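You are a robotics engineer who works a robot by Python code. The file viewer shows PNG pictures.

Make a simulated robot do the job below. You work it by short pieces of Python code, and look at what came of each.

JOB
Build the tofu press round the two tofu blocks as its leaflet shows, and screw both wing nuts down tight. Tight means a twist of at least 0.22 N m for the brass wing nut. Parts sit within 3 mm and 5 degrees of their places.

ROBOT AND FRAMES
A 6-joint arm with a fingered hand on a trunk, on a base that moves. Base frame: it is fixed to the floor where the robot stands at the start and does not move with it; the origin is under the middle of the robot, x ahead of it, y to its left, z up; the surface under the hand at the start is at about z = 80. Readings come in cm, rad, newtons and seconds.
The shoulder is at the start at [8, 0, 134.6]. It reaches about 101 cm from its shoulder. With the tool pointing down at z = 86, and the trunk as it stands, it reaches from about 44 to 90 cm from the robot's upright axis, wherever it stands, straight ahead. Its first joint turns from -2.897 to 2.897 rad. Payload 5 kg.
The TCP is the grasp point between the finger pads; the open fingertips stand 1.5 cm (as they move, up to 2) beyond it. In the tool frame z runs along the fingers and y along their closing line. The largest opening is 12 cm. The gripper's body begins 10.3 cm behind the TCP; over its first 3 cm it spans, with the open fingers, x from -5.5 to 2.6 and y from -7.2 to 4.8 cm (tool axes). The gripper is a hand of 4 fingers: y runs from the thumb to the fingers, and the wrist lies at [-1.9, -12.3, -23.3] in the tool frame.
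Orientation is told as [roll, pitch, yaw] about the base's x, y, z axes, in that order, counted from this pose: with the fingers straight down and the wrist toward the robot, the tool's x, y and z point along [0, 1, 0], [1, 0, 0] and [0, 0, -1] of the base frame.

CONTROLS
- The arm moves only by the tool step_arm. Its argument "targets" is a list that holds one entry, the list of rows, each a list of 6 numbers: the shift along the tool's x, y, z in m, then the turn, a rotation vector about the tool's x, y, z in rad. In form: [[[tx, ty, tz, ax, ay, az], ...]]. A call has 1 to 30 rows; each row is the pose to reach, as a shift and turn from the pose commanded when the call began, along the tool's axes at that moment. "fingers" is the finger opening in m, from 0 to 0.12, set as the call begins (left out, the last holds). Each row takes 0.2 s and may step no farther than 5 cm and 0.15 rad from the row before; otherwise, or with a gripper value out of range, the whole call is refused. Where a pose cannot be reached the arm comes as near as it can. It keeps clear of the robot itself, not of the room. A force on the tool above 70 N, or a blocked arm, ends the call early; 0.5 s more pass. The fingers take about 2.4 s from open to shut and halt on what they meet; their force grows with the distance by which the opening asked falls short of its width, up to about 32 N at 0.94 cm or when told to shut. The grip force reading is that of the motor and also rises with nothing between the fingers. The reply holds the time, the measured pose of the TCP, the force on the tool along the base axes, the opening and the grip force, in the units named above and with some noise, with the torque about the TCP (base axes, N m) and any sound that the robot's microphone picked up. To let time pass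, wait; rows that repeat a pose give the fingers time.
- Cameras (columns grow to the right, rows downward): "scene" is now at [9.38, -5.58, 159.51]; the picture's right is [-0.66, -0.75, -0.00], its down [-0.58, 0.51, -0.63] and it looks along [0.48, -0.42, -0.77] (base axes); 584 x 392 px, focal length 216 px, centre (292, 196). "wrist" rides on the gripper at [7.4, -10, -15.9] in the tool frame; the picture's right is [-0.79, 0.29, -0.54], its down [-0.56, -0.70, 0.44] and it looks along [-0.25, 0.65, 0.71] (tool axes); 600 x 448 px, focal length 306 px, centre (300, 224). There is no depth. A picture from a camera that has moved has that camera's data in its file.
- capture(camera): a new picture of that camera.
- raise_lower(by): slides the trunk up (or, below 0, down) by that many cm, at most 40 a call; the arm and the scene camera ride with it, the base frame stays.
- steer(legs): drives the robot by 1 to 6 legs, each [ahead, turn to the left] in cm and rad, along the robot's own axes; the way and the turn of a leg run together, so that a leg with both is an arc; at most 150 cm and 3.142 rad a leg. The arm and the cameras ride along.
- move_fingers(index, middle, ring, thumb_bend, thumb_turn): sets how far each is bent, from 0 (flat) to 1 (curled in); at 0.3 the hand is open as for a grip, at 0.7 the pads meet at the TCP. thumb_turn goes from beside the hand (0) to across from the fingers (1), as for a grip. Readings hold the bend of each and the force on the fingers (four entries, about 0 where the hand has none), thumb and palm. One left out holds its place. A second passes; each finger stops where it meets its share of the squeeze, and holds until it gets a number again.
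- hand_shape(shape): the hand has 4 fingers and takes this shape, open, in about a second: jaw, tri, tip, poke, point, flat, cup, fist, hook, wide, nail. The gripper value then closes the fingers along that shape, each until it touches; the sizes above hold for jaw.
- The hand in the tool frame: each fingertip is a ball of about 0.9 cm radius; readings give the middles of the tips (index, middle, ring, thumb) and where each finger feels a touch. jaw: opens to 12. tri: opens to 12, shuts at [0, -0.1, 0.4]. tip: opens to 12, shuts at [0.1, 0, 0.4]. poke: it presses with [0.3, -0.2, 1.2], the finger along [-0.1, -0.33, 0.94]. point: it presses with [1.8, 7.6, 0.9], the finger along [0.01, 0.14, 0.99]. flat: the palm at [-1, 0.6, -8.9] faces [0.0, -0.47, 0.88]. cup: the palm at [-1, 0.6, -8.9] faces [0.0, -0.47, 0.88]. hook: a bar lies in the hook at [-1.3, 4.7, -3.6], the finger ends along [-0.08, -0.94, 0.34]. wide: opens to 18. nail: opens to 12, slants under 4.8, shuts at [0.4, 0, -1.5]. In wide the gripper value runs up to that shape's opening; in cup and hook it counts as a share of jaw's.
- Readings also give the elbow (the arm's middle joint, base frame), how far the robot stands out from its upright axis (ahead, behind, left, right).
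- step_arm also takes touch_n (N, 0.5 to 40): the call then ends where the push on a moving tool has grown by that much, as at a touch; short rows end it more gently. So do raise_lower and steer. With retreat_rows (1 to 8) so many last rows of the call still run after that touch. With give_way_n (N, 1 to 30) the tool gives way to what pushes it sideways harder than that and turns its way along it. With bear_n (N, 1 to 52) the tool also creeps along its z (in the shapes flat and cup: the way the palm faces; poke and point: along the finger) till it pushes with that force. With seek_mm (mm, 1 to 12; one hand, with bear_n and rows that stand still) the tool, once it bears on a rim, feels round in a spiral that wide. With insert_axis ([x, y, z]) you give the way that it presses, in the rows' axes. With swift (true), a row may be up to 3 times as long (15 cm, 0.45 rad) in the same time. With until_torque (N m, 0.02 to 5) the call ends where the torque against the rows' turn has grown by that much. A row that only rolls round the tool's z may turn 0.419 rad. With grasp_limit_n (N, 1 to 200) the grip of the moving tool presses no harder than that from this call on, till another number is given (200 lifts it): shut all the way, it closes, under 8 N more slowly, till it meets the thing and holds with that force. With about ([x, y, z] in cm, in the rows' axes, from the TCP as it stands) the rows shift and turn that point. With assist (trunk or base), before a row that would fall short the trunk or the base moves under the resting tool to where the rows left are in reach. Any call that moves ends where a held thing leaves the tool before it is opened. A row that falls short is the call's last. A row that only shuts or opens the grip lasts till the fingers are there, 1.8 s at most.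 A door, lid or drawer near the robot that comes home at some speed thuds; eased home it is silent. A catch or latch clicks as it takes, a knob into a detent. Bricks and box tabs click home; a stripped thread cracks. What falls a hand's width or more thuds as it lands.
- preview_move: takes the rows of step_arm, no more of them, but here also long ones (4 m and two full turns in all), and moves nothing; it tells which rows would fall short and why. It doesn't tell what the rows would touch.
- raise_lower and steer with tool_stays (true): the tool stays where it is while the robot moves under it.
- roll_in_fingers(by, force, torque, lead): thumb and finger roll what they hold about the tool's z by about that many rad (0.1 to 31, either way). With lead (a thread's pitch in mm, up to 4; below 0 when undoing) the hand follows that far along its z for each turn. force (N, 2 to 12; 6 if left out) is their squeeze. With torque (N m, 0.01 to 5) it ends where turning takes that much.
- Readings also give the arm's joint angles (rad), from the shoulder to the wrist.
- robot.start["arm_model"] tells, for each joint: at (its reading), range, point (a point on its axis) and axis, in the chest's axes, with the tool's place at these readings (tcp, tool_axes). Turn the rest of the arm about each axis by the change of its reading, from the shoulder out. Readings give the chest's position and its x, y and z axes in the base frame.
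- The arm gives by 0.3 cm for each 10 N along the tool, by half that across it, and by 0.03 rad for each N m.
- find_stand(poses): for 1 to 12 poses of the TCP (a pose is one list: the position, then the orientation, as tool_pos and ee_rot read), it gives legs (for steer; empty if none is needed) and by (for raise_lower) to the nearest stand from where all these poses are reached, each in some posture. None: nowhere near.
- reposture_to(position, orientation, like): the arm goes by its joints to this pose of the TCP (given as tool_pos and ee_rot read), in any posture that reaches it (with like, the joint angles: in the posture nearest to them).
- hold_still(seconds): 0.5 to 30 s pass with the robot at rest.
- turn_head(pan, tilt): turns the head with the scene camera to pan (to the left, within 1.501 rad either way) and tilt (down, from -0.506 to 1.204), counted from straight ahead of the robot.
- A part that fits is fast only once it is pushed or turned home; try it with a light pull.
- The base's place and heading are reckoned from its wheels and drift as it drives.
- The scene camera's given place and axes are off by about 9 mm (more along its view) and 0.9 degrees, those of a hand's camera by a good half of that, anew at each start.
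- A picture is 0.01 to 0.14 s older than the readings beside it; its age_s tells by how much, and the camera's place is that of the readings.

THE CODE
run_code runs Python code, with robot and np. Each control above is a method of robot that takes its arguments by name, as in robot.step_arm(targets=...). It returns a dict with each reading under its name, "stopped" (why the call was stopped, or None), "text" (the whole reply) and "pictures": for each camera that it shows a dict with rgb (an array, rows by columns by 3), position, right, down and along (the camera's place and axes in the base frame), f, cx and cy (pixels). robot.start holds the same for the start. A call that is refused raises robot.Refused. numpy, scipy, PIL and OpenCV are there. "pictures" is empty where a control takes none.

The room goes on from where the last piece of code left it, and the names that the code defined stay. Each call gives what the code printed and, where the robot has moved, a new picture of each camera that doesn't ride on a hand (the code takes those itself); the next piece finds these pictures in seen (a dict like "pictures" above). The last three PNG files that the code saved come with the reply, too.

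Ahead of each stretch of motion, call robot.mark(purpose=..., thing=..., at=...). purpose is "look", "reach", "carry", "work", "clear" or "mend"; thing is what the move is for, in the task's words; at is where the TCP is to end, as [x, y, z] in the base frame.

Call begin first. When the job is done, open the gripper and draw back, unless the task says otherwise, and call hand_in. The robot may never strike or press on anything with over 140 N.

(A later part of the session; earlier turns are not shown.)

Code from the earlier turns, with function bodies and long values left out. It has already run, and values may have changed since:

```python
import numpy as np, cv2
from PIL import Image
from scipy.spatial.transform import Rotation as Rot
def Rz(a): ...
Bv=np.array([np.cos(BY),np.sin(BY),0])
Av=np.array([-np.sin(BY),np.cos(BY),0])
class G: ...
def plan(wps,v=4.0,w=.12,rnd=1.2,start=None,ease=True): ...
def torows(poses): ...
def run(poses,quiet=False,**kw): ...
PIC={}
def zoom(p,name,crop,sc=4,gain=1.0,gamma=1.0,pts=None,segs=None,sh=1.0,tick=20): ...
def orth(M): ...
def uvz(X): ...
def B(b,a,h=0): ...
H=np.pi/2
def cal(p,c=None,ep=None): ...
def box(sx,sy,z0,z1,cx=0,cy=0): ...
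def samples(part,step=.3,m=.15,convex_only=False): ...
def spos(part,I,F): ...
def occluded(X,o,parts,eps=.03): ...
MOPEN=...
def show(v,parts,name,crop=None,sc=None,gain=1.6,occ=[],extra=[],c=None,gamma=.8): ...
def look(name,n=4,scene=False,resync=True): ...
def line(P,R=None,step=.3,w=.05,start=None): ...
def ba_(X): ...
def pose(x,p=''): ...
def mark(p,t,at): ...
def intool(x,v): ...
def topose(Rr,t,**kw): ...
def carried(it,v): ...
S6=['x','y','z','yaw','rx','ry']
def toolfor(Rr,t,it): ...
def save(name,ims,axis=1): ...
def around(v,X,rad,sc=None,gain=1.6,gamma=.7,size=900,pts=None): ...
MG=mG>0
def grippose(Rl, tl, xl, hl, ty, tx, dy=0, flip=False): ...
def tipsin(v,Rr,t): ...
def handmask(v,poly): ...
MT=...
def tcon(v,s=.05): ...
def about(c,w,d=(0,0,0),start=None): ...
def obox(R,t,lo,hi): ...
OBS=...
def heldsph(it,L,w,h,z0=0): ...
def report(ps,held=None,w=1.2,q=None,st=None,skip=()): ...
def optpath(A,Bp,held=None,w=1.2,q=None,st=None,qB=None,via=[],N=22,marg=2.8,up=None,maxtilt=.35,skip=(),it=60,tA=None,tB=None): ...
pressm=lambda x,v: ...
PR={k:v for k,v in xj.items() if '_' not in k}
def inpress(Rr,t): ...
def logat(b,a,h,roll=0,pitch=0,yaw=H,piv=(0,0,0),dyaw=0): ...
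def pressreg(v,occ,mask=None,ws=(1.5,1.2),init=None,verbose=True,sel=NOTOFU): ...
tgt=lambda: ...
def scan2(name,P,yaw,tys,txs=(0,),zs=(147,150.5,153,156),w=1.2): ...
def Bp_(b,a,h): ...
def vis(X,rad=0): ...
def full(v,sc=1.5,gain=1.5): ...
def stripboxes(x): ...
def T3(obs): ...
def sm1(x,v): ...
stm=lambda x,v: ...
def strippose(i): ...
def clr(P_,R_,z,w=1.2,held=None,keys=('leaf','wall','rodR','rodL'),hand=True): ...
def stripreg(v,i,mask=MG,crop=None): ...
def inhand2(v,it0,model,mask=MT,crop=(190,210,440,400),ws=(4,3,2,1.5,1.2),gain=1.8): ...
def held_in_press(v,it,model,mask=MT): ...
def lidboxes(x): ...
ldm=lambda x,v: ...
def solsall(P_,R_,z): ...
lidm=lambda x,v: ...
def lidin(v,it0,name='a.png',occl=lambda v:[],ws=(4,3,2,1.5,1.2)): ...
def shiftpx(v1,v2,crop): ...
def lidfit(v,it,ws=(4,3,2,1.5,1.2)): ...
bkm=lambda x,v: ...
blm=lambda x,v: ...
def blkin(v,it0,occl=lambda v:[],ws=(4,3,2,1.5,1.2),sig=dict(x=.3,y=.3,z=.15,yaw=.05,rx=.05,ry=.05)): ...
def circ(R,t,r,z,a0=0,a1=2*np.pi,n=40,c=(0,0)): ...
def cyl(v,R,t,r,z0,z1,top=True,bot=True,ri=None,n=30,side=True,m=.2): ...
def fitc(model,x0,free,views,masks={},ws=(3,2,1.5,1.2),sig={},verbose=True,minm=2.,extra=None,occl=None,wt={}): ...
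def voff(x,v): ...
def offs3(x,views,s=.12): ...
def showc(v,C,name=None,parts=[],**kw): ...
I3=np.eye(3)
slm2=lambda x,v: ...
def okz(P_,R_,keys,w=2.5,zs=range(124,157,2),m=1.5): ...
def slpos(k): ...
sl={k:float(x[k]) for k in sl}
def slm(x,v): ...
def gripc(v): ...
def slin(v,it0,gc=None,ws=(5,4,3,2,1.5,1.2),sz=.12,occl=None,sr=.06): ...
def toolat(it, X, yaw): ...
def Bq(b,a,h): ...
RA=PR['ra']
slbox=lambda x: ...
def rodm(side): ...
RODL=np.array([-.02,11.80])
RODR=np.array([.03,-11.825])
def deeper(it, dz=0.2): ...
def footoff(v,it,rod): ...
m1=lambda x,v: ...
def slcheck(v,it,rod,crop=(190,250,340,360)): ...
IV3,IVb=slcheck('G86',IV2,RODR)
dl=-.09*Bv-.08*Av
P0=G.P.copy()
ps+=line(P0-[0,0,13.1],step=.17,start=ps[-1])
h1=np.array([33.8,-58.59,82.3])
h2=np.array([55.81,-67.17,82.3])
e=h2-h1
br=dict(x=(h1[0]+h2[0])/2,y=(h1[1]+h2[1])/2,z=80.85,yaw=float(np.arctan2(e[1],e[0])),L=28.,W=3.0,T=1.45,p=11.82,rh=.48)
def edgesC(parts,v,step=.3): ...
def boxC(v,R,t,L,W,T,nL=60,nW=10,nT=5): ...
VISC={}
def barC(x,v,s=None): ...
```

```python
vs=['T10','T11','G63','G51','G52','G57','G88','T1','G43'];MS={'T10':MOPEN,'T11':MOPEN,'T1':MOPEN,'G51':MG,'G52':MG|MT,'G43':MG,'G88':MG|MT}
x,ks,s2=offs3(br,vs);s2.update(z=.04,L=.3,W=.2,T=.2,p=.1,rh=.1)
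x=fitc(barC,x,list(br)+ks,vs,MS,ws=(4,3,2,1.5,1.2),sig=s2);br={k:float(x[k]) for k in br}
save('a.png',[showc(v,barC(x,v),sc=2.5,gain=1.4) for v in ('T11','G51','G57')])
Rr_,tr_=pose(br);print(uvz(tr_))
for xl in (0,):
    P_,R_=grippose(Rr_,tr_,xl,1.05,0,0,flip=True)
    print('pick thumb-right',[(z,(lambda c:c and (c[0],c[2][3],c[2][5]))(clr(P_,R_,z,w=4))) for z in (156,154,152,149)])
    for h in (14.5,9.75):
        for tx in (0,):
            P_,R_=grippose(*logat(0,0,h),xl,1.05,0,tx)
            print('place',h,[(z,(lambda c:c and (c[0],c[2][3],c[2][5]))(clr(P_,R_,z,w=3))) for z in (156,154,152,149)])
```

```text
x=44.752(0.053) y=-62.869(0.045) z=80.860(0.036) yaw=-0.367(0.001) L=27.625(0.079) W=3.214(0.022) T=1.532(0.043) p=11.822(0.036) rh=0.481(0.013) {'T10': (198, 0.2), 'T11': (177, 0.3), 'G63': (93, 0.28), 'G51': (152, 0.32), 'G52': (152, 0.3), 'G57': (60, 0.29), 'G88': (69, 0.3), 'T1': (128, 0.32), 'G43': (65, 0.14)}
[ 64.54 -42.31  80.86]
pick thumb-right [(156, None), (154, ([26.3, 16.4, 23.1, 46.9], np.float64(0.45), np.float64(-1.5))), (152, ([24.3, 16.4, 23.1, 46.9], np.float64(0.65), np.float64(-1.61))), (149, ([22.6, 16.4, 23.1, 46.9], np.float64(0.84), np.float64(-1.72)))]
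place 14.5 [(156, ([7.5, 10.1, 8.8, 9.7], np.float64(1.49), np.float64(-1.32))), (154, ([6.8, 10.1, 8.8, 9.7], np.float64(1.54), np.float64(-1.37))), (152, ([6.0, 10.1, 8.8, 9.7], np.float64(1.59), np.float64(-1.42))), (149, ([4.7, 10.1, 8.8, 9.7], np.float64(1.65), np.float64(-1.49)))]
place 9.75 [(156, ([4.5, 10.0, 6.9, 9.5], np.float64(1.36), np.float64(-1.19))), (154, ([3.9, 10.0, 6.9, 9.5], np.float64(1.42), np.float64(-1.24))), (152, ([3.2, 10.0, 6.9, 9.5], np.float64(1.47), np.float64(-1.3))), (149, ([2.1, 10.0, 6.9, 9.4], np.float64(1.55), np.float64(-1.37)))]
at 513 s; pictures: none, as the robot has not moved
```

```python
br['T']=1.55
OBS['slR']=obox(I3,B(0,-RA,0),[-1,-1,0],[1,1,9.75]);OBS['bar']=obox(Rr_,tr_,[-13.9,-1.6,0],[13.9,1.6,1.55])
Pg,RgL=grippose(Rr_,tr_,0,1.05,0,0,flip=True)
A=(G.P+[0,0,8.2],G.R);Bp=(Pg+[0,0,4.2],RgL)
wp=optpath(A,Bp,None,w=4.0,N=24,marg=3.0)
p0=[(G.P,G.R)]*1+line(G.P+[0,0,1.0],step=.5)
ps=p0+plan(wp+[(Pg+[0,0,2.5],RgL)],3.8,.135,.8,start=p0[-1]);assert report(ps,None,w=3.0);print(np.round([ba_(p[0]) for p in ps],1).tolist())
assert robot.preview_move(targets=[torows(ps+[(Pg-[0,0,.3],RgL)])])['text'].startswith('every')
mark('clear','second sleeve',ps[5][0])
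r=run(ps[:6],fingers=.031,quiet=True);assert not r['stopped']
mark('reach','cross bar',Pg)
r=run(ps[6:],fingers=.043)
look('G89')
MB3=handmask(0,[(274,325),(279,310),(292,301),(322,297),(338,288),(345,262),(330,272),(315,263),(314,252),(298,253),(292,236),(306,205),(335,160),(400,118),(600,140),(600,420),(490,292),(440,325),(398,352),(372,366),(345,362),(325,362),(298,352),(275,338)])
x=fitc(lambda x,v:barC(x,v,br),dict(br),['x','y','z','yaw'],['G89'],{'G89':MB3},ws=(4,3,2,1.5,1.2),sig=dict(x=.3,y=.3,z=.1,yaw=.02))
showc('G89',barC(x,'G89',br),'a.png',sc=3,gain=1.4);Rr_,tr_=pose(x);print(tipsin('G89',Rr_,tr_))
```

```text
opt cost 12.8 pen 0.07
rows 18 mdq 0.21 q4min 0.95 |q6|max 1.82 {'desk': '2.1(row17,hand7)', 'logB': '3.7(row0,hand6)', 'rodR': '0.9(row0,hand17)', 'leaf': '3.8(row0,arm)', 'logR': '3.5(row0,hand6)', 'bar': '1.2(row17,hand7)', 'slR': '0.4(row0,hand7)'} qend [-0.21  0.51  0.    0.95  0.56 -1.8  -2.08]
[[0.1, -12.2, 9.0], [0.1, -12.2, 9.5], [0.1, -12.2, 10.0], [0.1, -12.2, 11.1], [0.1, -12.2, 14.4], [0.6, -13.0, 16.8], [1.7, -15.1, 16.8], [2.6, -17.4, 15.9], [3.1, -19.8, 14.8], [3.4, -22.3, 13.4], [3.5, -25.0, 12.0], [3.3, -27.7, 10.5], [3.0, -30.4, 9.1], [2.6, -33.2, 7.6], [2.0, -36.1, 6.2], [1.3, -39.1, 4.8], [0.8, -41.0, 3.0], [0.7, -41.2, 2.1]]
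t 519.0 pos [44.73, -62.86, 84.94] rot [-0.002, -0.002, 1.203] F [0.1, 0.8, 0.8] M [-0.01, -0.01, -0.03] w 4.17 ff [0.1, 0.0, 0.1, 0.0, 0.0, 0.0] q [-0.211, 0.511, 0.0, 0.955, 0.56, -1.798, -2.079] z 149.25
G89 cam [ 44.65 -62.88  84.93] [-0.0017, 0.0028, 1.2013] read [44.74, -62.85, 84.94] [-0.002, 0.0, 1.201] w 4.17 tips [[1.07, 3.01, 0.54], [-1.24, 3.07, 0.39], [-3.28, -0.8, -6.6], [0.01, -3.23, 0.43]] ff [0.0, 0.1, 0.0, 0.1, 0.0, 0.0] meanF [-0.37, -0.1, -0.48] M [0.0, -0.03, -0.06]
x=44.652(0.029) y=-62.903(0.029) z=80.827(0.046) yaw=-0.366(0.002) {'G89': (194, 0.18)}
[[-1.07  3.03  3.56]
 [ 1.24  3.08  3.71]
 [-0.03 -3.21  3.68]]
at 519 s; pictures: scene, a.png
```

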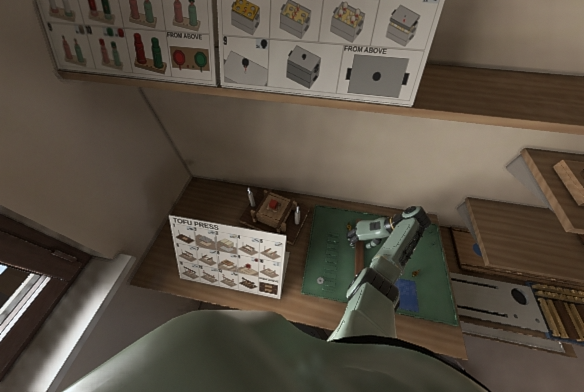

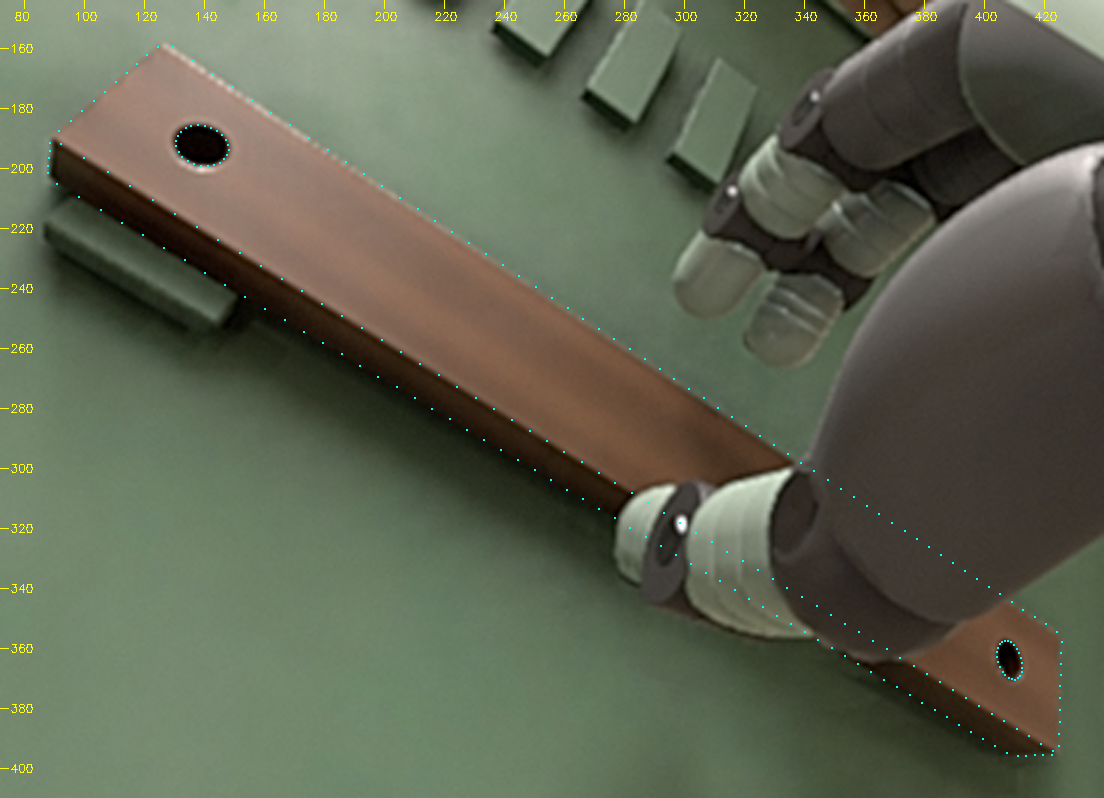

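```python
Pg,RgL=grippose(Rr_,tr_,0,1.05,0,0,.06,flip=True)
P0=Pg+[0,0,.5];ps=line(P0,RgL,step=.4)+line(Pg-[0,0,.35],RgL,step=.1,start=(P0,RgL))
r=run(ps,touch_n=2.2);print(r.get('touch'),G.P-Pg)
assert G.P[2]-Pg[2]<.2
r=run([(G.P-[0,0,.03],G.R)]*2,fingers=0.0,grasp_limit_n=18);print(r['fingertips'])
mark('carry','cross bar',B(0,0,11.3))
P0=G.P.copy();r=run(line(P0+[0,0,.8],step=.4)+line(P0+[0,0,2.2],step=.7,start=(P0+[0,0,.8],G.R)))
look('G90');Image.fromarray(zoom(PIC['G90'],None,(80,120,470,420),3.5,1.5,.8)).save('b.png')
```

```text
t 522.5 pos [44.77, -62.76, 82.38] rot [0.001, -0.009, 1.208] F [-0.1, 0.9, 0.7] M [-0.04, 0.02, -0.02] w 4.31 ff [0.0, 0.0, 0.0, 0.0, 0.6, 0.1] q [-0.213, 0.545, 0.0, 0.819, 0.552, -1.719, -2.136] z 149.24
  >> touch: [-, -, -, [0.51, -3.63, 1.53]]
  >> stopped in row 12: the force on the tool changed by as much as was asked; the commanded pose now lies on the row's line, as far along as the tool got
[None, None, None, [0.51, -3.63, 1.53]] [0.1  0.09 0.02]
t 524.2 pos [44.78, -62.76, 82.35] rot [0.001, -0.003, 1.209] F [0.1, 0.1, 1.1] M [-0.04, 0.06, -0.02] w 2.62 ff [9.1, 7.6, 0.0, 0.1, 18.5, 0.0] q [-0.213, 0.543, 0.0, 0.824, 0.548, -1.719, -2.133] z 149.24
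  >> touch: [[1.19, 1.43, 0.51], [-1.05, 1.42, 0.37], -, [-0.02, -1.91, 0.45]]
[[1.11, 1.94, 0.51], [-1.11, 2.12, 0.37], [-3.29, -0.72, -7.17], [-0.06, -2.48, 0.23]]
t 525.8 pos [44.69, -62.71, 84.45] rot [0.001, -0.008, 1.208] F [0.9, 0.3, -0.3] M [0.01, 0.0, 0.01] w 2.42 ff [9.4, 8.2, 0.1, 0.1, 17.7, 0.0] q [-0.213, 0.518, 0.0, 0.932, 0.559, -1.791, -2.089] z 149.24
  >> touch: [[1.23, 1.38, 0.51], [-1.06, 1.49, 0.53], -, [0.06, -1.84, 0.38]]
G90 cam [ 44.78 -62.61  84.41] [0.0018, -0.0026, 1.2075] read [44.71, -62.7, 84.47] [0.001, -0.008, 1.208] w 2.42 tips [[1.2, 2.07, 0.49], [-1.11, 2.12, 0.37], [-3.23, -0.57, -7.84], [0.1, -2.5, 0.46]] ff [9.8, 7.4, 0.0, 0.0, 17.1, 0.0] meanF [0.37, 0.06, -0.89] M [0.0, -0.03, -0.01]
at 526 s; pictures: scene, b.png
```

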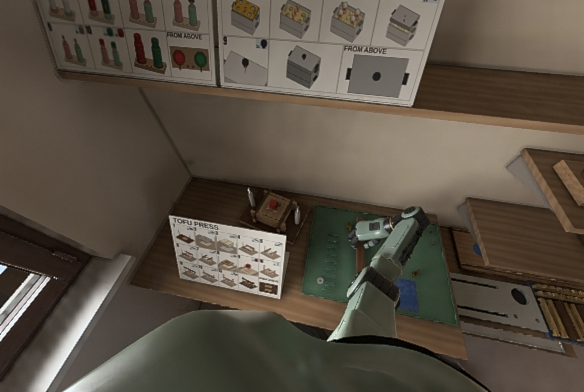

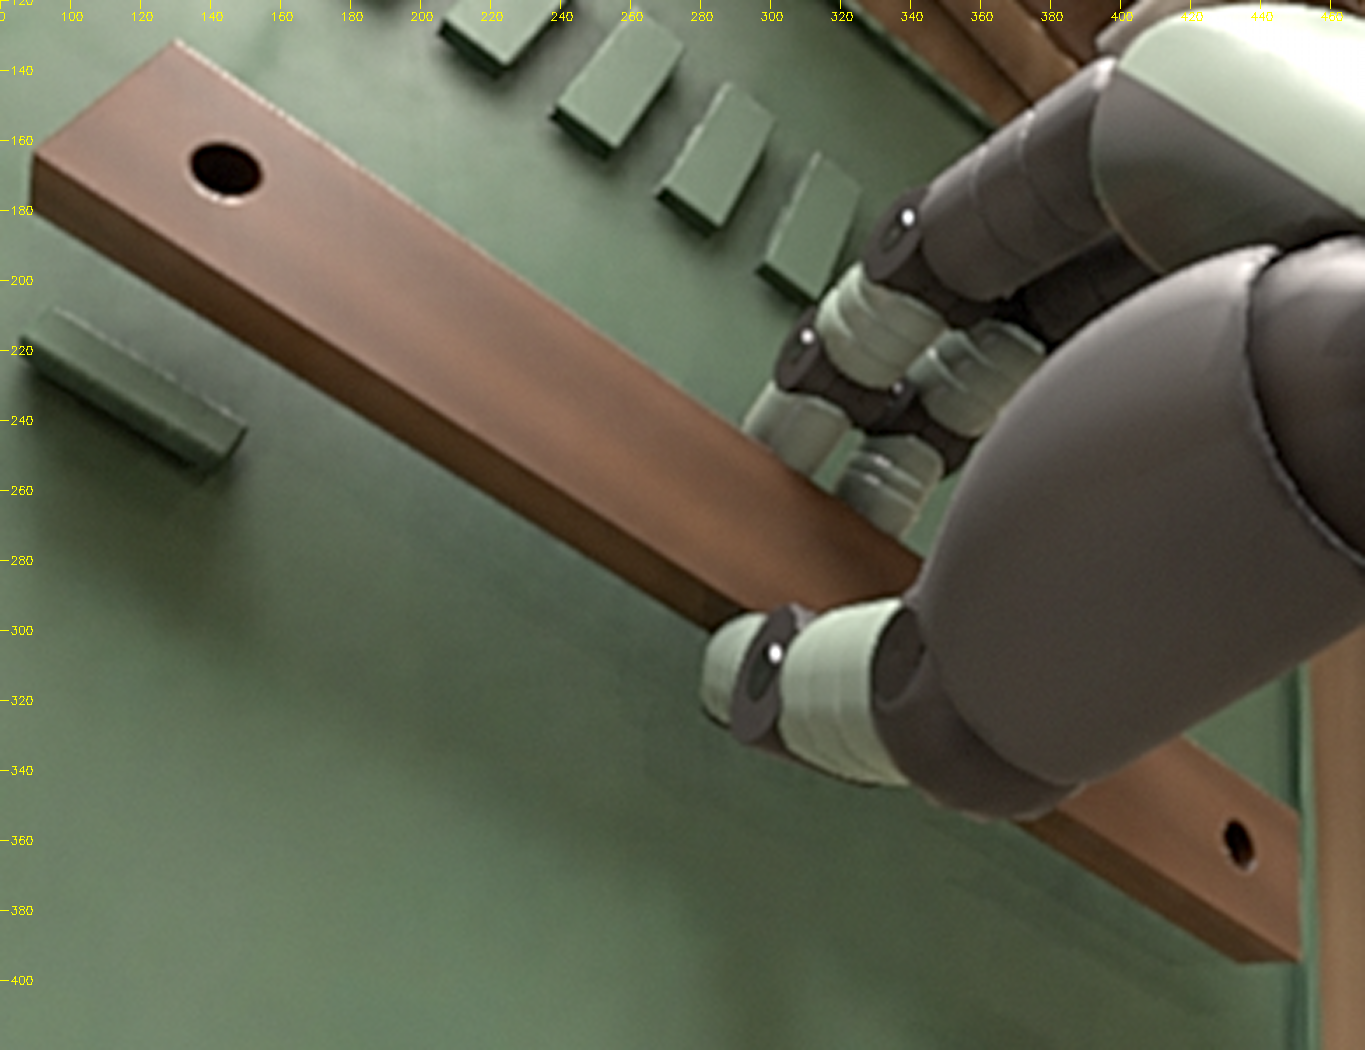

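```python
MBR=handmask(0,[(278,318),(282,300),(294,293),(304,290),(316,292),(336,289),(343,270),(360,230),(400,190),(600,140),(600,420),(490,292),(440,322),(398,348),(372,358),(345,352),(325,348),(298,340),(279,326)])
barm=lambda x,v:barC(x,v,br)
def barin(v,it0,ws=(5,4,3,2,1.5,1.2),sz=.08,sr=(.04,.03,.03)):
    x0=carried(it0,v);x=fitc(barm,x0,S6,[v],{v:MBR},ws=ws,sig=dict(x=.4,y=.4,z=sz,yaw=sr[0],rx=sr[1],ry=sr[2]),extra=tcon(v,.06))
    it=intool(x,v);print('in hand',Rot.from_matrix(it[0]@np.diag([1.,-1,-1])).as_rotvec().round(4)*10,it[1]);return x,it
x,IR=barin('G90',(np.diag([1.,-1,-1]),np.array([0,-.2,1.52])));showc('G90',barm(x,'G90'),'a.png',sc=3.5,gain=1.4)
del OBS['bar'];G.reg=pose(PR);held=heldsph(IR,27.7,3.2,1.55)
OBS['nut1']=obox(I3,[54.94,-61.67,80.8],[-2,-2,0],[2,2,2.2])
Pt,Rt=toolfor(*logat(0,0,14.7),IR);P2,R2=toolfor(*logat(0,0,16.3),IR)
wp=optpath((G.P,G.R),(P2,R2),held,w=3,up=IR[0][:,2],via=[toolfor(*logat(-2,-26,15,yaw=H+.8),IR),toolfor(*logat(-1,-12,17,yaw=H+.3),IR)],N=28,marg=2.6,maxtilt=.1)
ps=plan(wp[1:],3.0,.1,1.4);ps+=line(Pt,Rt,step=.8,start=ps[-1])
print(report(ps,held,w=3));print(np.round([ba_(p[0]) for p in ps],1).tolist())
print(robot.preview_move(targets=[torows(ps[-29:]+[(Pt-[0,0,5],Rt)])])['text'][:100])
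```

```text
x=44.701(0.036) y=-62.716(0.049) z=82.888(0.047) yaw=2.785(0.005) rx=-0.005(0.015) ry=-0.014(0.007) {'G90': (192, 0.21)}
in hand [-0.02  0.12 -0.07] [ 0.03 -0.14  1.52]
opt cost 19.2 pen 0.07
rows 24 mdq 0.16 q4min 0.96 |q6|max 1.81 {'desk': '1.6(row0,held)', 'rodR': '0.8(row23,held)', 'rodL': '0.8(row23,held)', 'nut1': '0.5(row0,held)'} qend [-1.27  0.34  0.    1.64 -0.43 -1.5   0.68]
True
[[0.5, -40.8, 1.9], [0.4, -40.1, 2.8], [0.3, -38.9, 4.3], [0.2, -37.3, 5.9], [0.1, -35.5, 7.4], [0.1, -33.5, 8.9], [-0.0, -31.4, 10.4], [-0.1, -29.1, 11.8], [-0.1, -26.8, 13.1], [-0.1, -24.4, 14.3], [-0.2, -21.9, 15.5], [-0.2, -19.4, 16.5], [-0.2, -16.9, 17.3], [-0.1, -14.3, 17.9], [-0.1, -11.8, 18.2], [-0.0, -9.2, 18.3], [0.0, -6.6, 18.3], [0.1, -4.0, 18.1], [0.1, -1.8, 17.9], [0.2, -0.5, 17.8], [0.2, -0.1, 17.8], [0.2, -0.1, 17.2], [0.2, -0.1, 16.7], [0.2, -0.1, 16.2]]
every row is in reach
fingertips at the last pose, as now bent (base frame): [[70.2, -29.2, 93.6], [
at 526 s; pictures: scene, a.png
```

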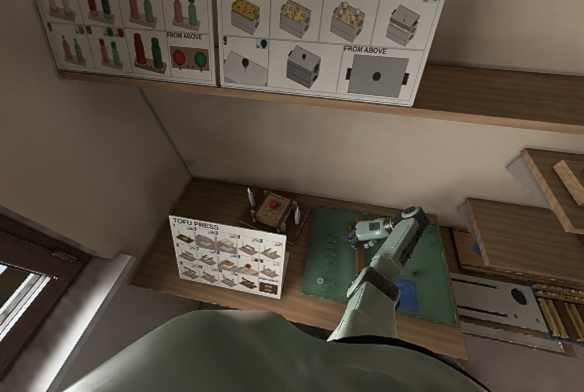

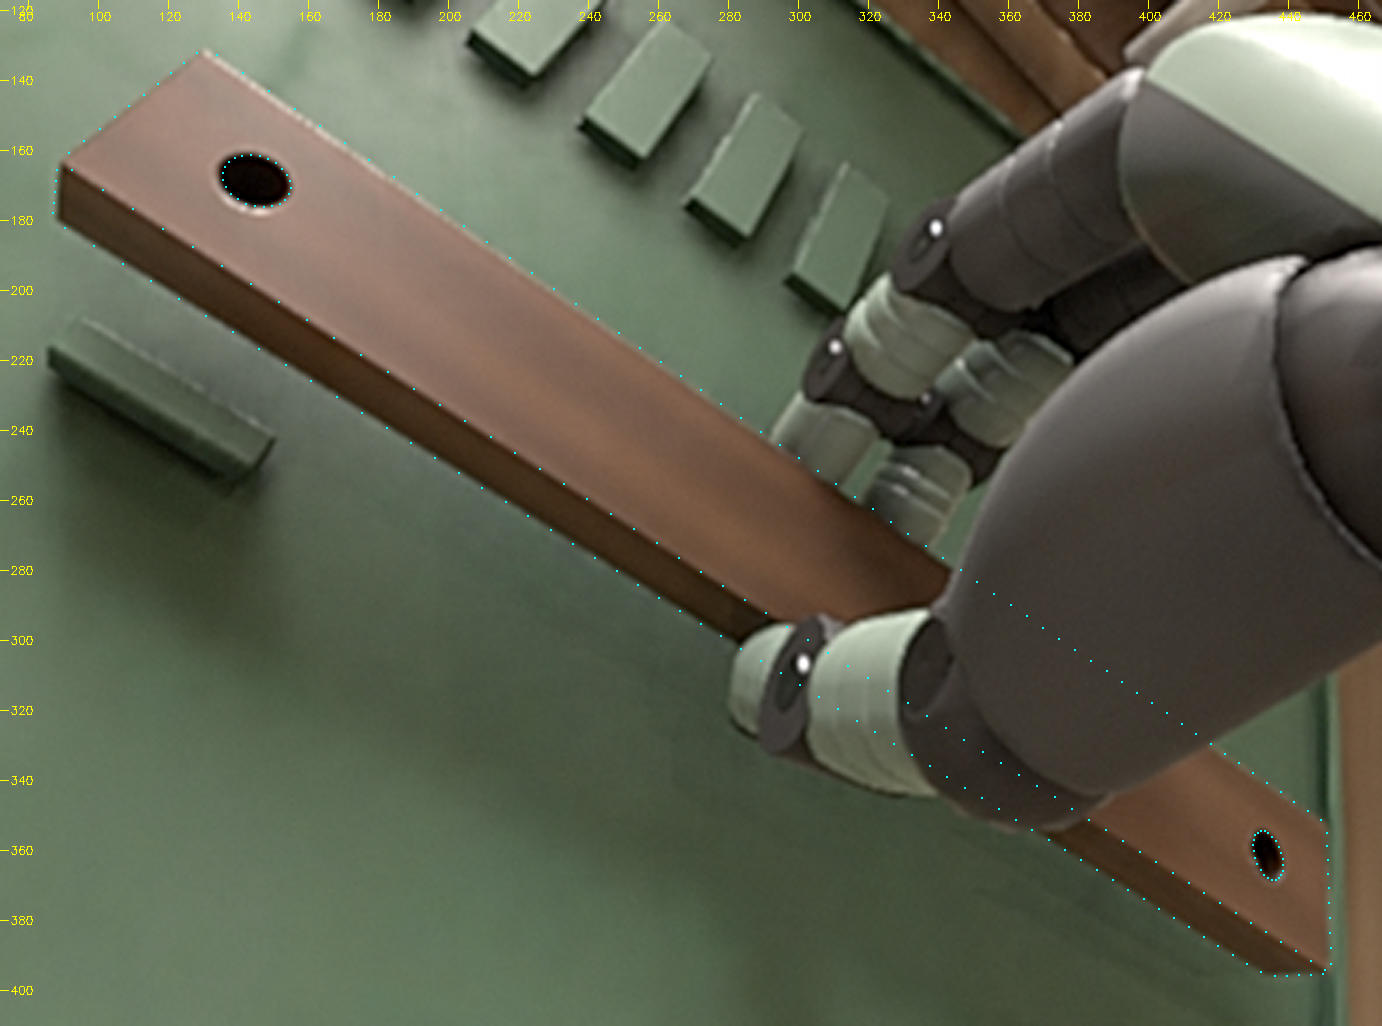

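```python
wp=optpath((G.P+[0,0,1.6],G.R),(P2,R2),held,w=3,up=IR[0][:,2],via=[toolfor(*logat(-2,-26,15,yaw=H+.8),IR),toolfor(*logat(-1,-12,17,yaw=H+.3),IR)],N=28,marg=2.6,maxtilt=.1)
ps=plan(wp,3.0,.1,1.4);ps+=line(Pt,Rt,step=.7,start=ps[-1]);assert report(ps,held,w=3)
r=run(ps)
def barbox(x): return [(*pose(x),[box(27.9,3.5,-.1,1.7)])]
def sleeveC(v):
    Rb,tb=G.reg;return np.vstack([cyl(v,Rb,tb+Rb@[*rd,0],sl['r'],0,sl['L']) for rd in(RODL,RODR)]+[cyl(v,Rb,tb+Rb@[*rd,0],.4,10,13.82,bot=False,top=True) for rd in(RODL,RODR)])
def barcheck(v,it):
    x0=carried(it,v);xp=pressreg(v,barbox(x0),MG|MT|MBR)
    x,i2=barin(v,it,sz=.04,sr=(.02,.02,.012));Rr,t=inpress(*pose(x))
    hl=t+np.array([[br['p'],0,0],[-br['p'],0,0]])@Rr.T;print('holes rel. rods L,R',np.round(hl-[[*RODL,0],[*RODR,0]],2).tolist(),'roll %.3f'%topose(Rr,t)['rx'])
    C=sleeveC(v)[:,:3];C=C[~occluded(C,cal(PIC[v])['position'],barbox(x))]
    show(v,pressm(xp,v),'a.png',extra=[barm(x,v)[:,:3],C],crop=(70,110,480,430),gain=1.8,occ=barbox(x));return x,i2
look('G91');x,IR2=barcheck('G91',IR)
```

```text
opt cost 18.3 pen 0.00
rows 25 mdq 0.15 q4min 0.96 |q6|max 1.83 {'desk': '1.8(row0,held)', 'rodR': '0.8(row24,held)', 'rodL': '0.8(row24,held)', 'nut1': '0.6(row0,held)'} qend [-1.27  0.34  0.    1.64 -0.43 -1.5   0.68]
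t 531.7 pos [67.97, -28.9, 99.18] rot [-0.007, 0.002, -0.611] F [-0.2, -0.9, 0.1] M [0.01, 0.01, 0.01] w 2.42 ff [9.6, 7.2, 0.1, 0.0, 16.9, 0.0] q [-1.26, 0.342, 0.0, 1.649, -0.426, -1.499, 0.668] z 149.25
  >> touch: [[1.3, 1.37, 0.56], [-1.08, 1.41, 0.36], -, [0.09, -1.86, 0.44]]
G91 cam [ 68.   -29.1   99.23] [-0.0068, 0.0031, -0.6103] read [67.96, -28.9, 99.19] [-0.007, 0.002, -0.611] w 2.42 tips [[1.2, 2.07, 0.49], [-1.11, 2.12, 0.37], [-3.23, -0.57, -7.84], [0.1, -2.5, 0.46]] ff [9.8, 7.2, 0.0, 0.0, 16.9, 0.0] meanF [0.11, 0.19, -1.11] M [0.04, -0.04, 0.01]
G91_x=0.061(0.025) G91_y=-0.136(0.027) G91_z=-0.043(0.046) G91_i=-0.002(0.002) G91_j=-0.001(0.002) G91_k=-0.001(0.001) {'G91': (1519, 0.41)}
x=67.838(0.042) y=-29.003(0.040) z=97.701(0.034) yaw=0.964(0.004) rx=0.012(0.014) ry=-0.008(0.006) {'G91': (193, 0.26)}
in hand [ 0.09  0.15 -0.04] [-0.01 -0.18  1.53]
holes rel. rods L,R [[0.06, -0.11, 15.11], [0.09, -0.13, 14.91]] roll 0.014
at 532 s; pictures: scene, a.png
```

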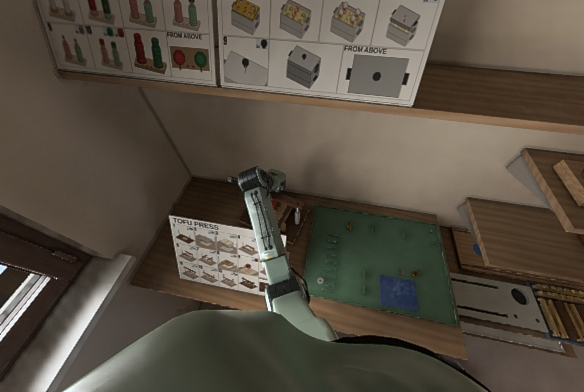

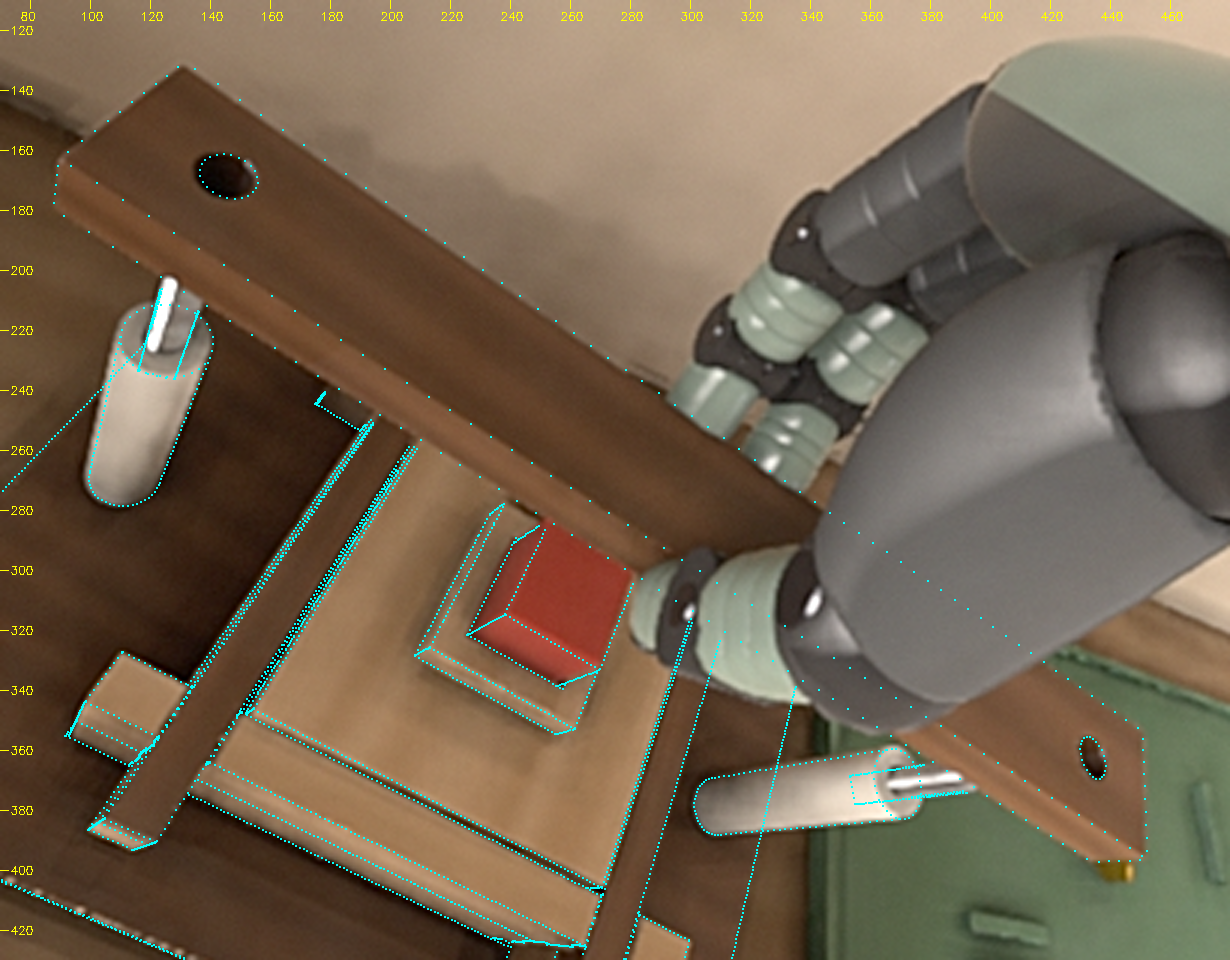

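```python
PR['rz0']=9.9
def barat(h,pitch=0,db=0,da=0,dyaw=0): return logat((RODL[0]+RODR[0])/2+db,(RODL[1]+RODR[1])/2+da,h,pitch=pitch,dyaw=(RODR[0]-RODL[0])/23.63+dyaw)
IRm=(orth(IR[0]+IR2[0]),(IR[1]+IR2[1])/2)
P1,R1=toolfor(*barat(14.2),IRm)
r=run(line(P1,R1,step=.25,w=.005),touch_n=2.5)
look('G92');x,IR3=barcheck('G92',IRm)
```

```text
t 533.3 pos [67.91, -28.76, 98.24] rot [-0.012, -0.002, -0.619] F [0.2, 0.5, -1.0] M [-0.02, 0.0, 0.03] w 2.42 ff [9.8, 7.2, 0.1, 0.0, 16.9, 0.0] q [-1.271, 0.339, 0.0, 1.628, -0.442, -1.485, 0.689] z 149.24
  >> touch: [[1.18, 1.44, 0.41], [-1.09, 1.4, 0.4], -, [0.13, -1.81, 0.42]]
G92 cam [ 67.91 -28.74  98.28] [-0.0136, 0.0009, -0.62] read [67.91, -28.76, 98.25] [-0.012, -0.002, -0.619] w 2.42 tips [[1.2, 2.07, 0.49], [-1.11, 2.12, 0.37], [-3.23, -0.57, -7.84], [0.1, -2.5, 0.46]] ff [9.7, 7.1, 0.0, 0.0, 16.9, 0.0] meanF [-0.27, -0.21, -1.35] M [0.01, -0.02, -0.04]
G92_x=0.016(0.025) G92_y=0.060(0.029) G92_z=-0.113(0.044) G92_i=-0.002(0.002) G92_j=-0.001(0.002) G92_k=-0.001(0.001) {'G92': (1385, 0.38)}
x=67.741(0.042) y=-28.644(0.039) z=96.755(0.033) yaw=0.954(0.004) rx=0.015(0.014) ry=-0.001(0.006) {'G92': (194, 0.27)}
in hand [ 0.14  0.15 -0.04] [ 0.   -0.19  1.53]
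holes rel. rods L,R [[0.03, -0.01, 14.15], [-0.15, -0.03, 14.11]] roll 0.017
at 534 s; pictures: scene, a.png
```

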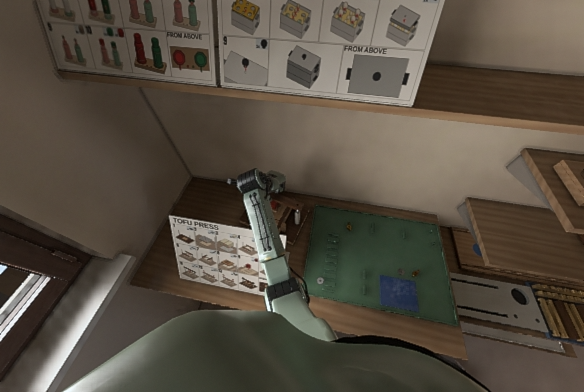

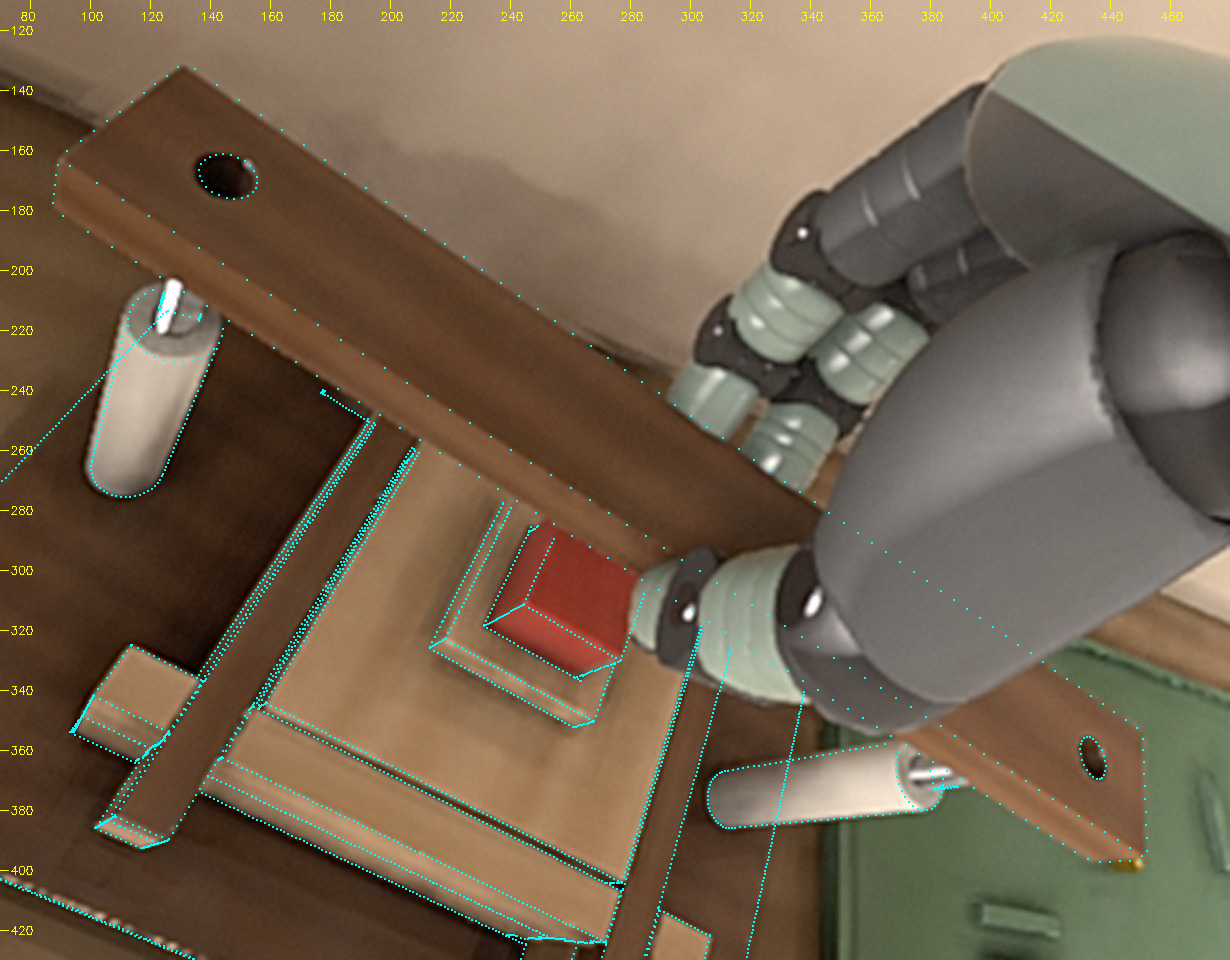

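```python
P1,R1=toolfor(*barat(14.08,pitch=.008,dyaw=-.001),IR3);P2,R2=toolfor(*barat(12.9,pitch=.008,dyaw=-.001),IR3)
ps=line(P1,R1,step=.08,w=.006)+line(P2,R2,step=.1,start=(P1,R1))
r=run(ps,touch_n=1.8)
look('G93');x,IR4=barcheck('G93',IR3)
```

```text
t 537.4 pos [67.93, -28.71, 97.05] rot [-0.025, -0.019, -0.611] F [0.4, 0.2, -0.8] M [0.0, 0.02, 0.02] w 2.44 ff [9.3, 8.8, 0.1, 0.0, 18.3, 0.0] q [-1.276, 0.328, 0.0, 1.602, -0.459, -1.445, 0.698] z 149.24
  >> touch: [[1.26, 1.48, 0.48], [-1.15, 1.54, 0.46], -, [0.1, -1.66, 0.41]]
G93 cam [ 67.96 -28.84  97.17] [-0.0267, -0.0146, -0.6104] read [67.94, -28.72, 97.06] [-0.025, -0.019, -0.611] w 2.44 tips [[1.2, 2.07, 0.49], [-1.02, 2.11, 0.49], [-3.23, -0.57, -7.84], [0.1, -2.42, 0.37]] ff [9.3, 8.9, 0.0, 0.1, 18.3, 0.0] meanF [-0.01, -0.17, -0.81] M [0.02, 0.01, 0.0]
G93_x=0.014(0.025) G93_y=-0.023(0.027) G93_z=-0.007(0.043) G93_i=-0.002(0.002) G93_j=-0.001(0.002) G93_k=-0.000(0.001) {'G93': (1314, 0.4)}
x=67.792(0.043) y=-28.879(0.043) z=95.654(0.033) yaw=0.969(0.004) rx=0.009(0.015) ry=0.020(0.006) {'G93': (184, 0.27)}
in hand [ 0.23  0.07 -0.09] [-0.09 -0.14  1.52]
holes rel. rods L,R [[-0.0, -0.1, 12.7], [0.14, -0.12, 13.15]] roll 0.010
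at 538 s; pictures: scene, a.png
```

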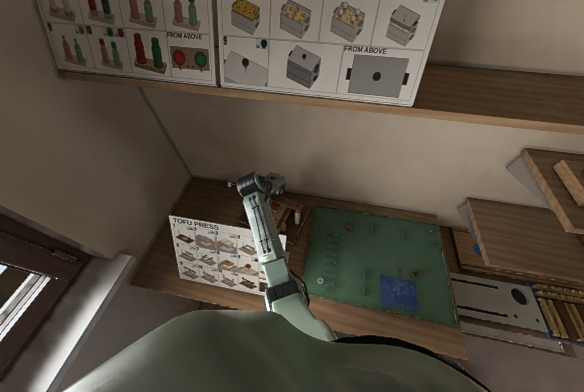

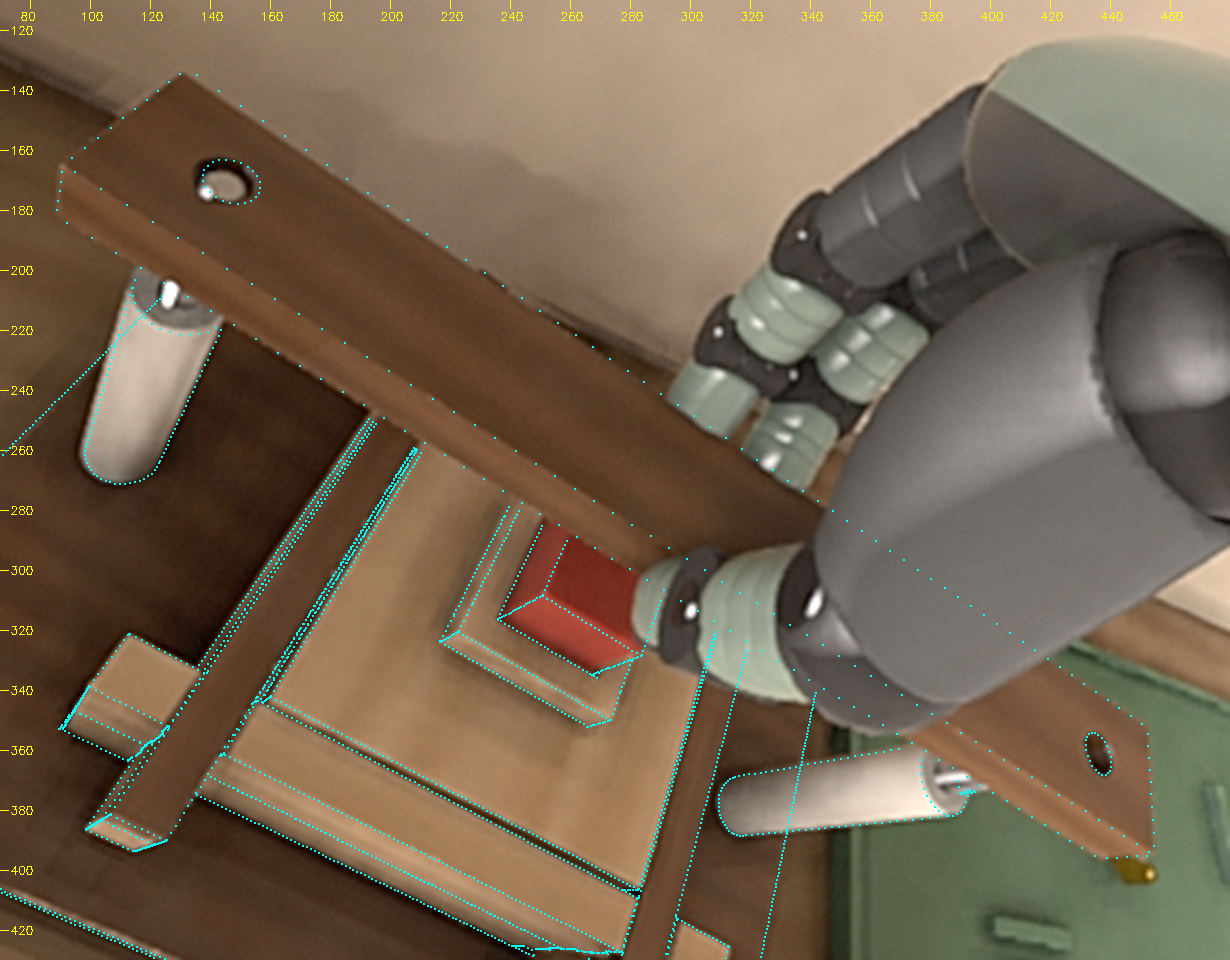

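```python
Rr,t=pose(x);ax=Rr[:,1]
P1,R1=about(t,-.016*ax,d=[0,0,-.9]+.04*Av-.02*Bv)
ps=line(P1,R1,step=.3);ps+=line(P1-[0,0,1.7],R1,step=.34,start=ps[-1]);ps+=line(P1-[0,0,2.7],R1,step=.12,start=ps[-1])
P0=G.P.copy();r=run(ps,touch_n=3.0);print(G.P-P0)
look('G94');x,IR5=barcheck('G94',IR4)
```

```text
t 541.4 pos [67.9, -28.79, 94.04] rot [-0.013, -0.019, -0.609] F [-1.0, 0.2, -0.8] M [0.03, 0.01, 0.01] w 2.44 ff [9.8, 8.7, 0.0, 0.0, 18.7, 0.1] q [-1.272, 0.307, 0.0, 1.543, -0.457, -1.365, 0.737] z 149.24
  >> touch: [[1.1, 1.51, 0.44], [-1.12, 1.49, 0.51], -, [0.02, -1.68, 0.38]]
  >> stopped in row 15: the force on the tool changed by as much as was asked; the commanded pose now lies on the row's line, as far along as the tool got
[-0.06  0.05 -3.13]
G94 cam [ 67.92 -28.83  94.07] [-0.0153, -0.016, -0.6082] read [67.9, -28.79, 94.04] [-0.015, -0.018, -0.61] w 2.44 tips [[1.2, 2.07, 0.49], [-1.02, 2.11, 0.49], [-3.23, -0.57, -7.84], [0.06, -2.4, 0.24]] ff [9.8, 8.7, 0.0, 0.0, 18.8, 0.1] meanF [-1.06, -0.5, 0.73] M [0.03, -0.01, 0.01]
G94_x=-0.037(0.016) G94_y=-0.011(0.020) G94_z=-0.122(0.037) G94_i=-0.001(0.002) G94_j=-0.001(0.002) G94_k=0.001(0.001) {'G94': (1255, 0.42)}
x=67.848(0.046) y=-28.739(0.045) z=92.544(0.034) yaw=0.960(0.006) rx=0.016(0.015) ry=0.007(0.008) {'G94': (169, 0.41)}
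in hand [0.32 0.08 0.03] [ 0.05 -0.14  1.52]
holes rel. rods L,R [[0.14, 0.06, 9.85], [0.03, 0.05, 10.01]] roll 0.017
at 542 s; pictures: scene, a.png
```

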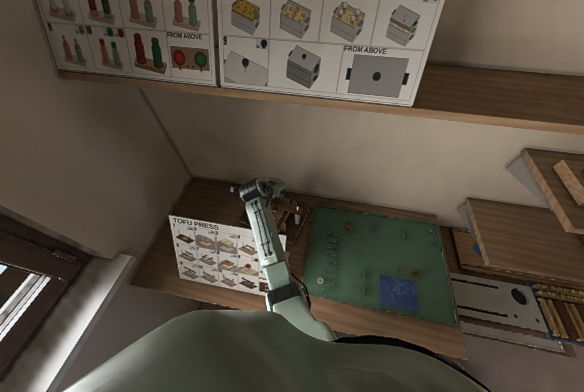

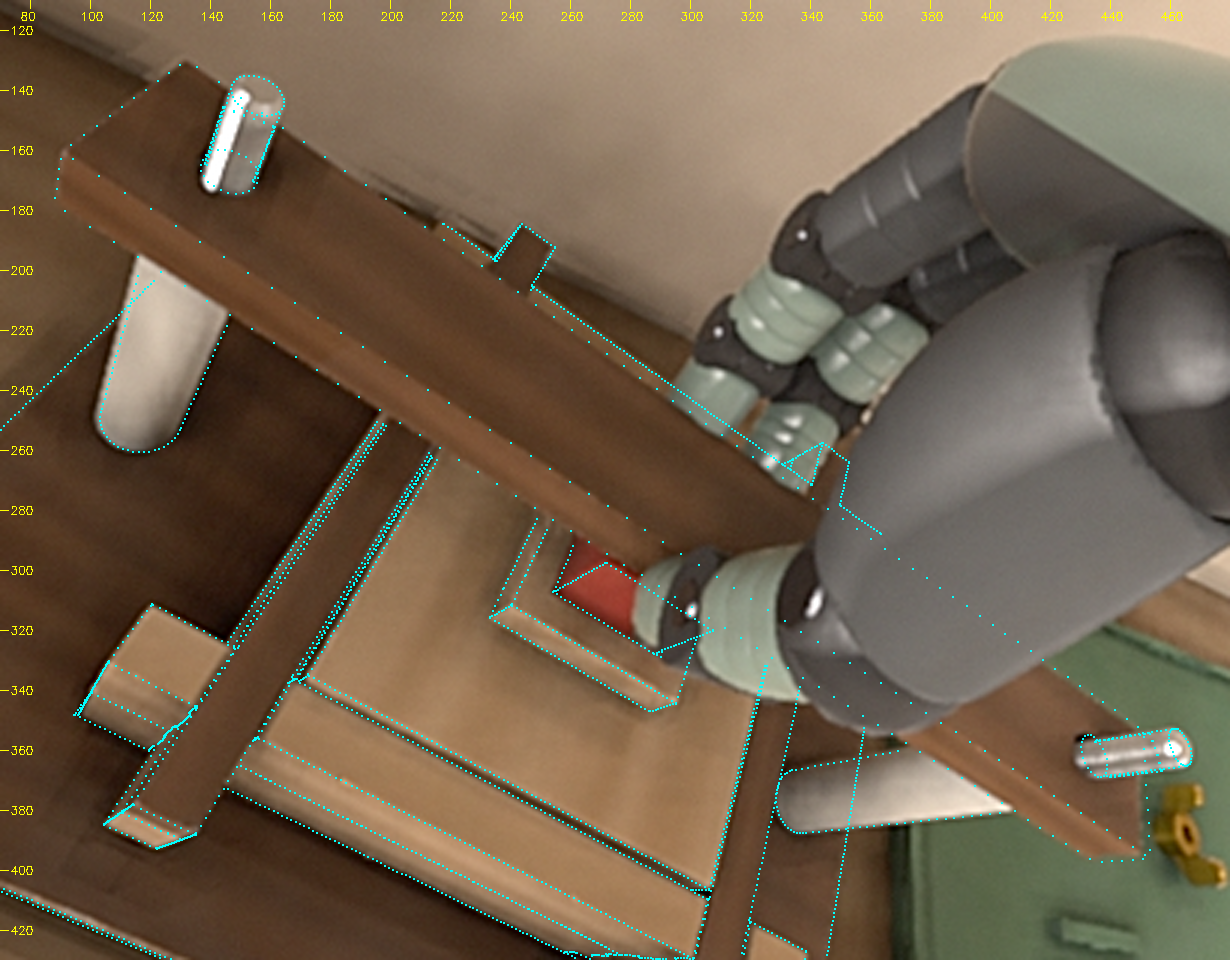

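```python
Xw=np.array([34.3,-42.5,81.2]);print(vis(Xw)[:16])
save('a.png',[around(v,Xw,3.2,size=450,gain=1.1,gamma=.9) for v in ('G29','G37','G44','G51')]);
save('b.png',[around(v,Xw,3.2,size=450,gain=1.1,gamma=.9) for v in ('G52','G89','G90','G15')])
Xw2=np.array([31.8,-76.3,81.0]);print(vis(Xw2)[:12])
save('c.png',[around(v,Xw2,2.6,size=450,gain=1.3,gamma=.9) for v in ('G69','G70','G30','T2')])
```

```text
[(np.float64(19.5), 'G29'), (np.float64(17.9), 'G30'), (np.float64(16.4), 'G37'), (np.float64(14.9), 'G38'), (np.float64(14.4), 'G43'), (np.float64(13.9), 'G44'), (np.float64(12.4), 'G18'), (np.float64(12.4), 'G15'), (np.float64(11.0), 'G90'), (np.float64(10.8), 'G89'), (np.float64(9.0), 'G51'), (np.float64(8.9), 'G52'), (np.float64(8.0), 'W2'), (np.float64(7.1), 'W0'), (np.float64(6.9), 'W3'), (np.float64(5.5), 'W1')]
[(np.float64(14.7), 'G70'), (np.float64(14.7), 'G69'), (np.float64(11.9), 'T2'), (np.float64(11.3), 'T3'), (np.float64(11.0), 'G29'), (np.float64(10.4), 'G30'), (np.float64(10.1), 'G22'), (np.float64(10.0), 'T1'), (np.float64(9.5), 'T10'), (np.float64(9.5), 'G37'), (np.float64(8.9), 'G38'), (np.float64(8.8), 'G43')]
at 542 s; pictures: a.png, b.png, c.png
```

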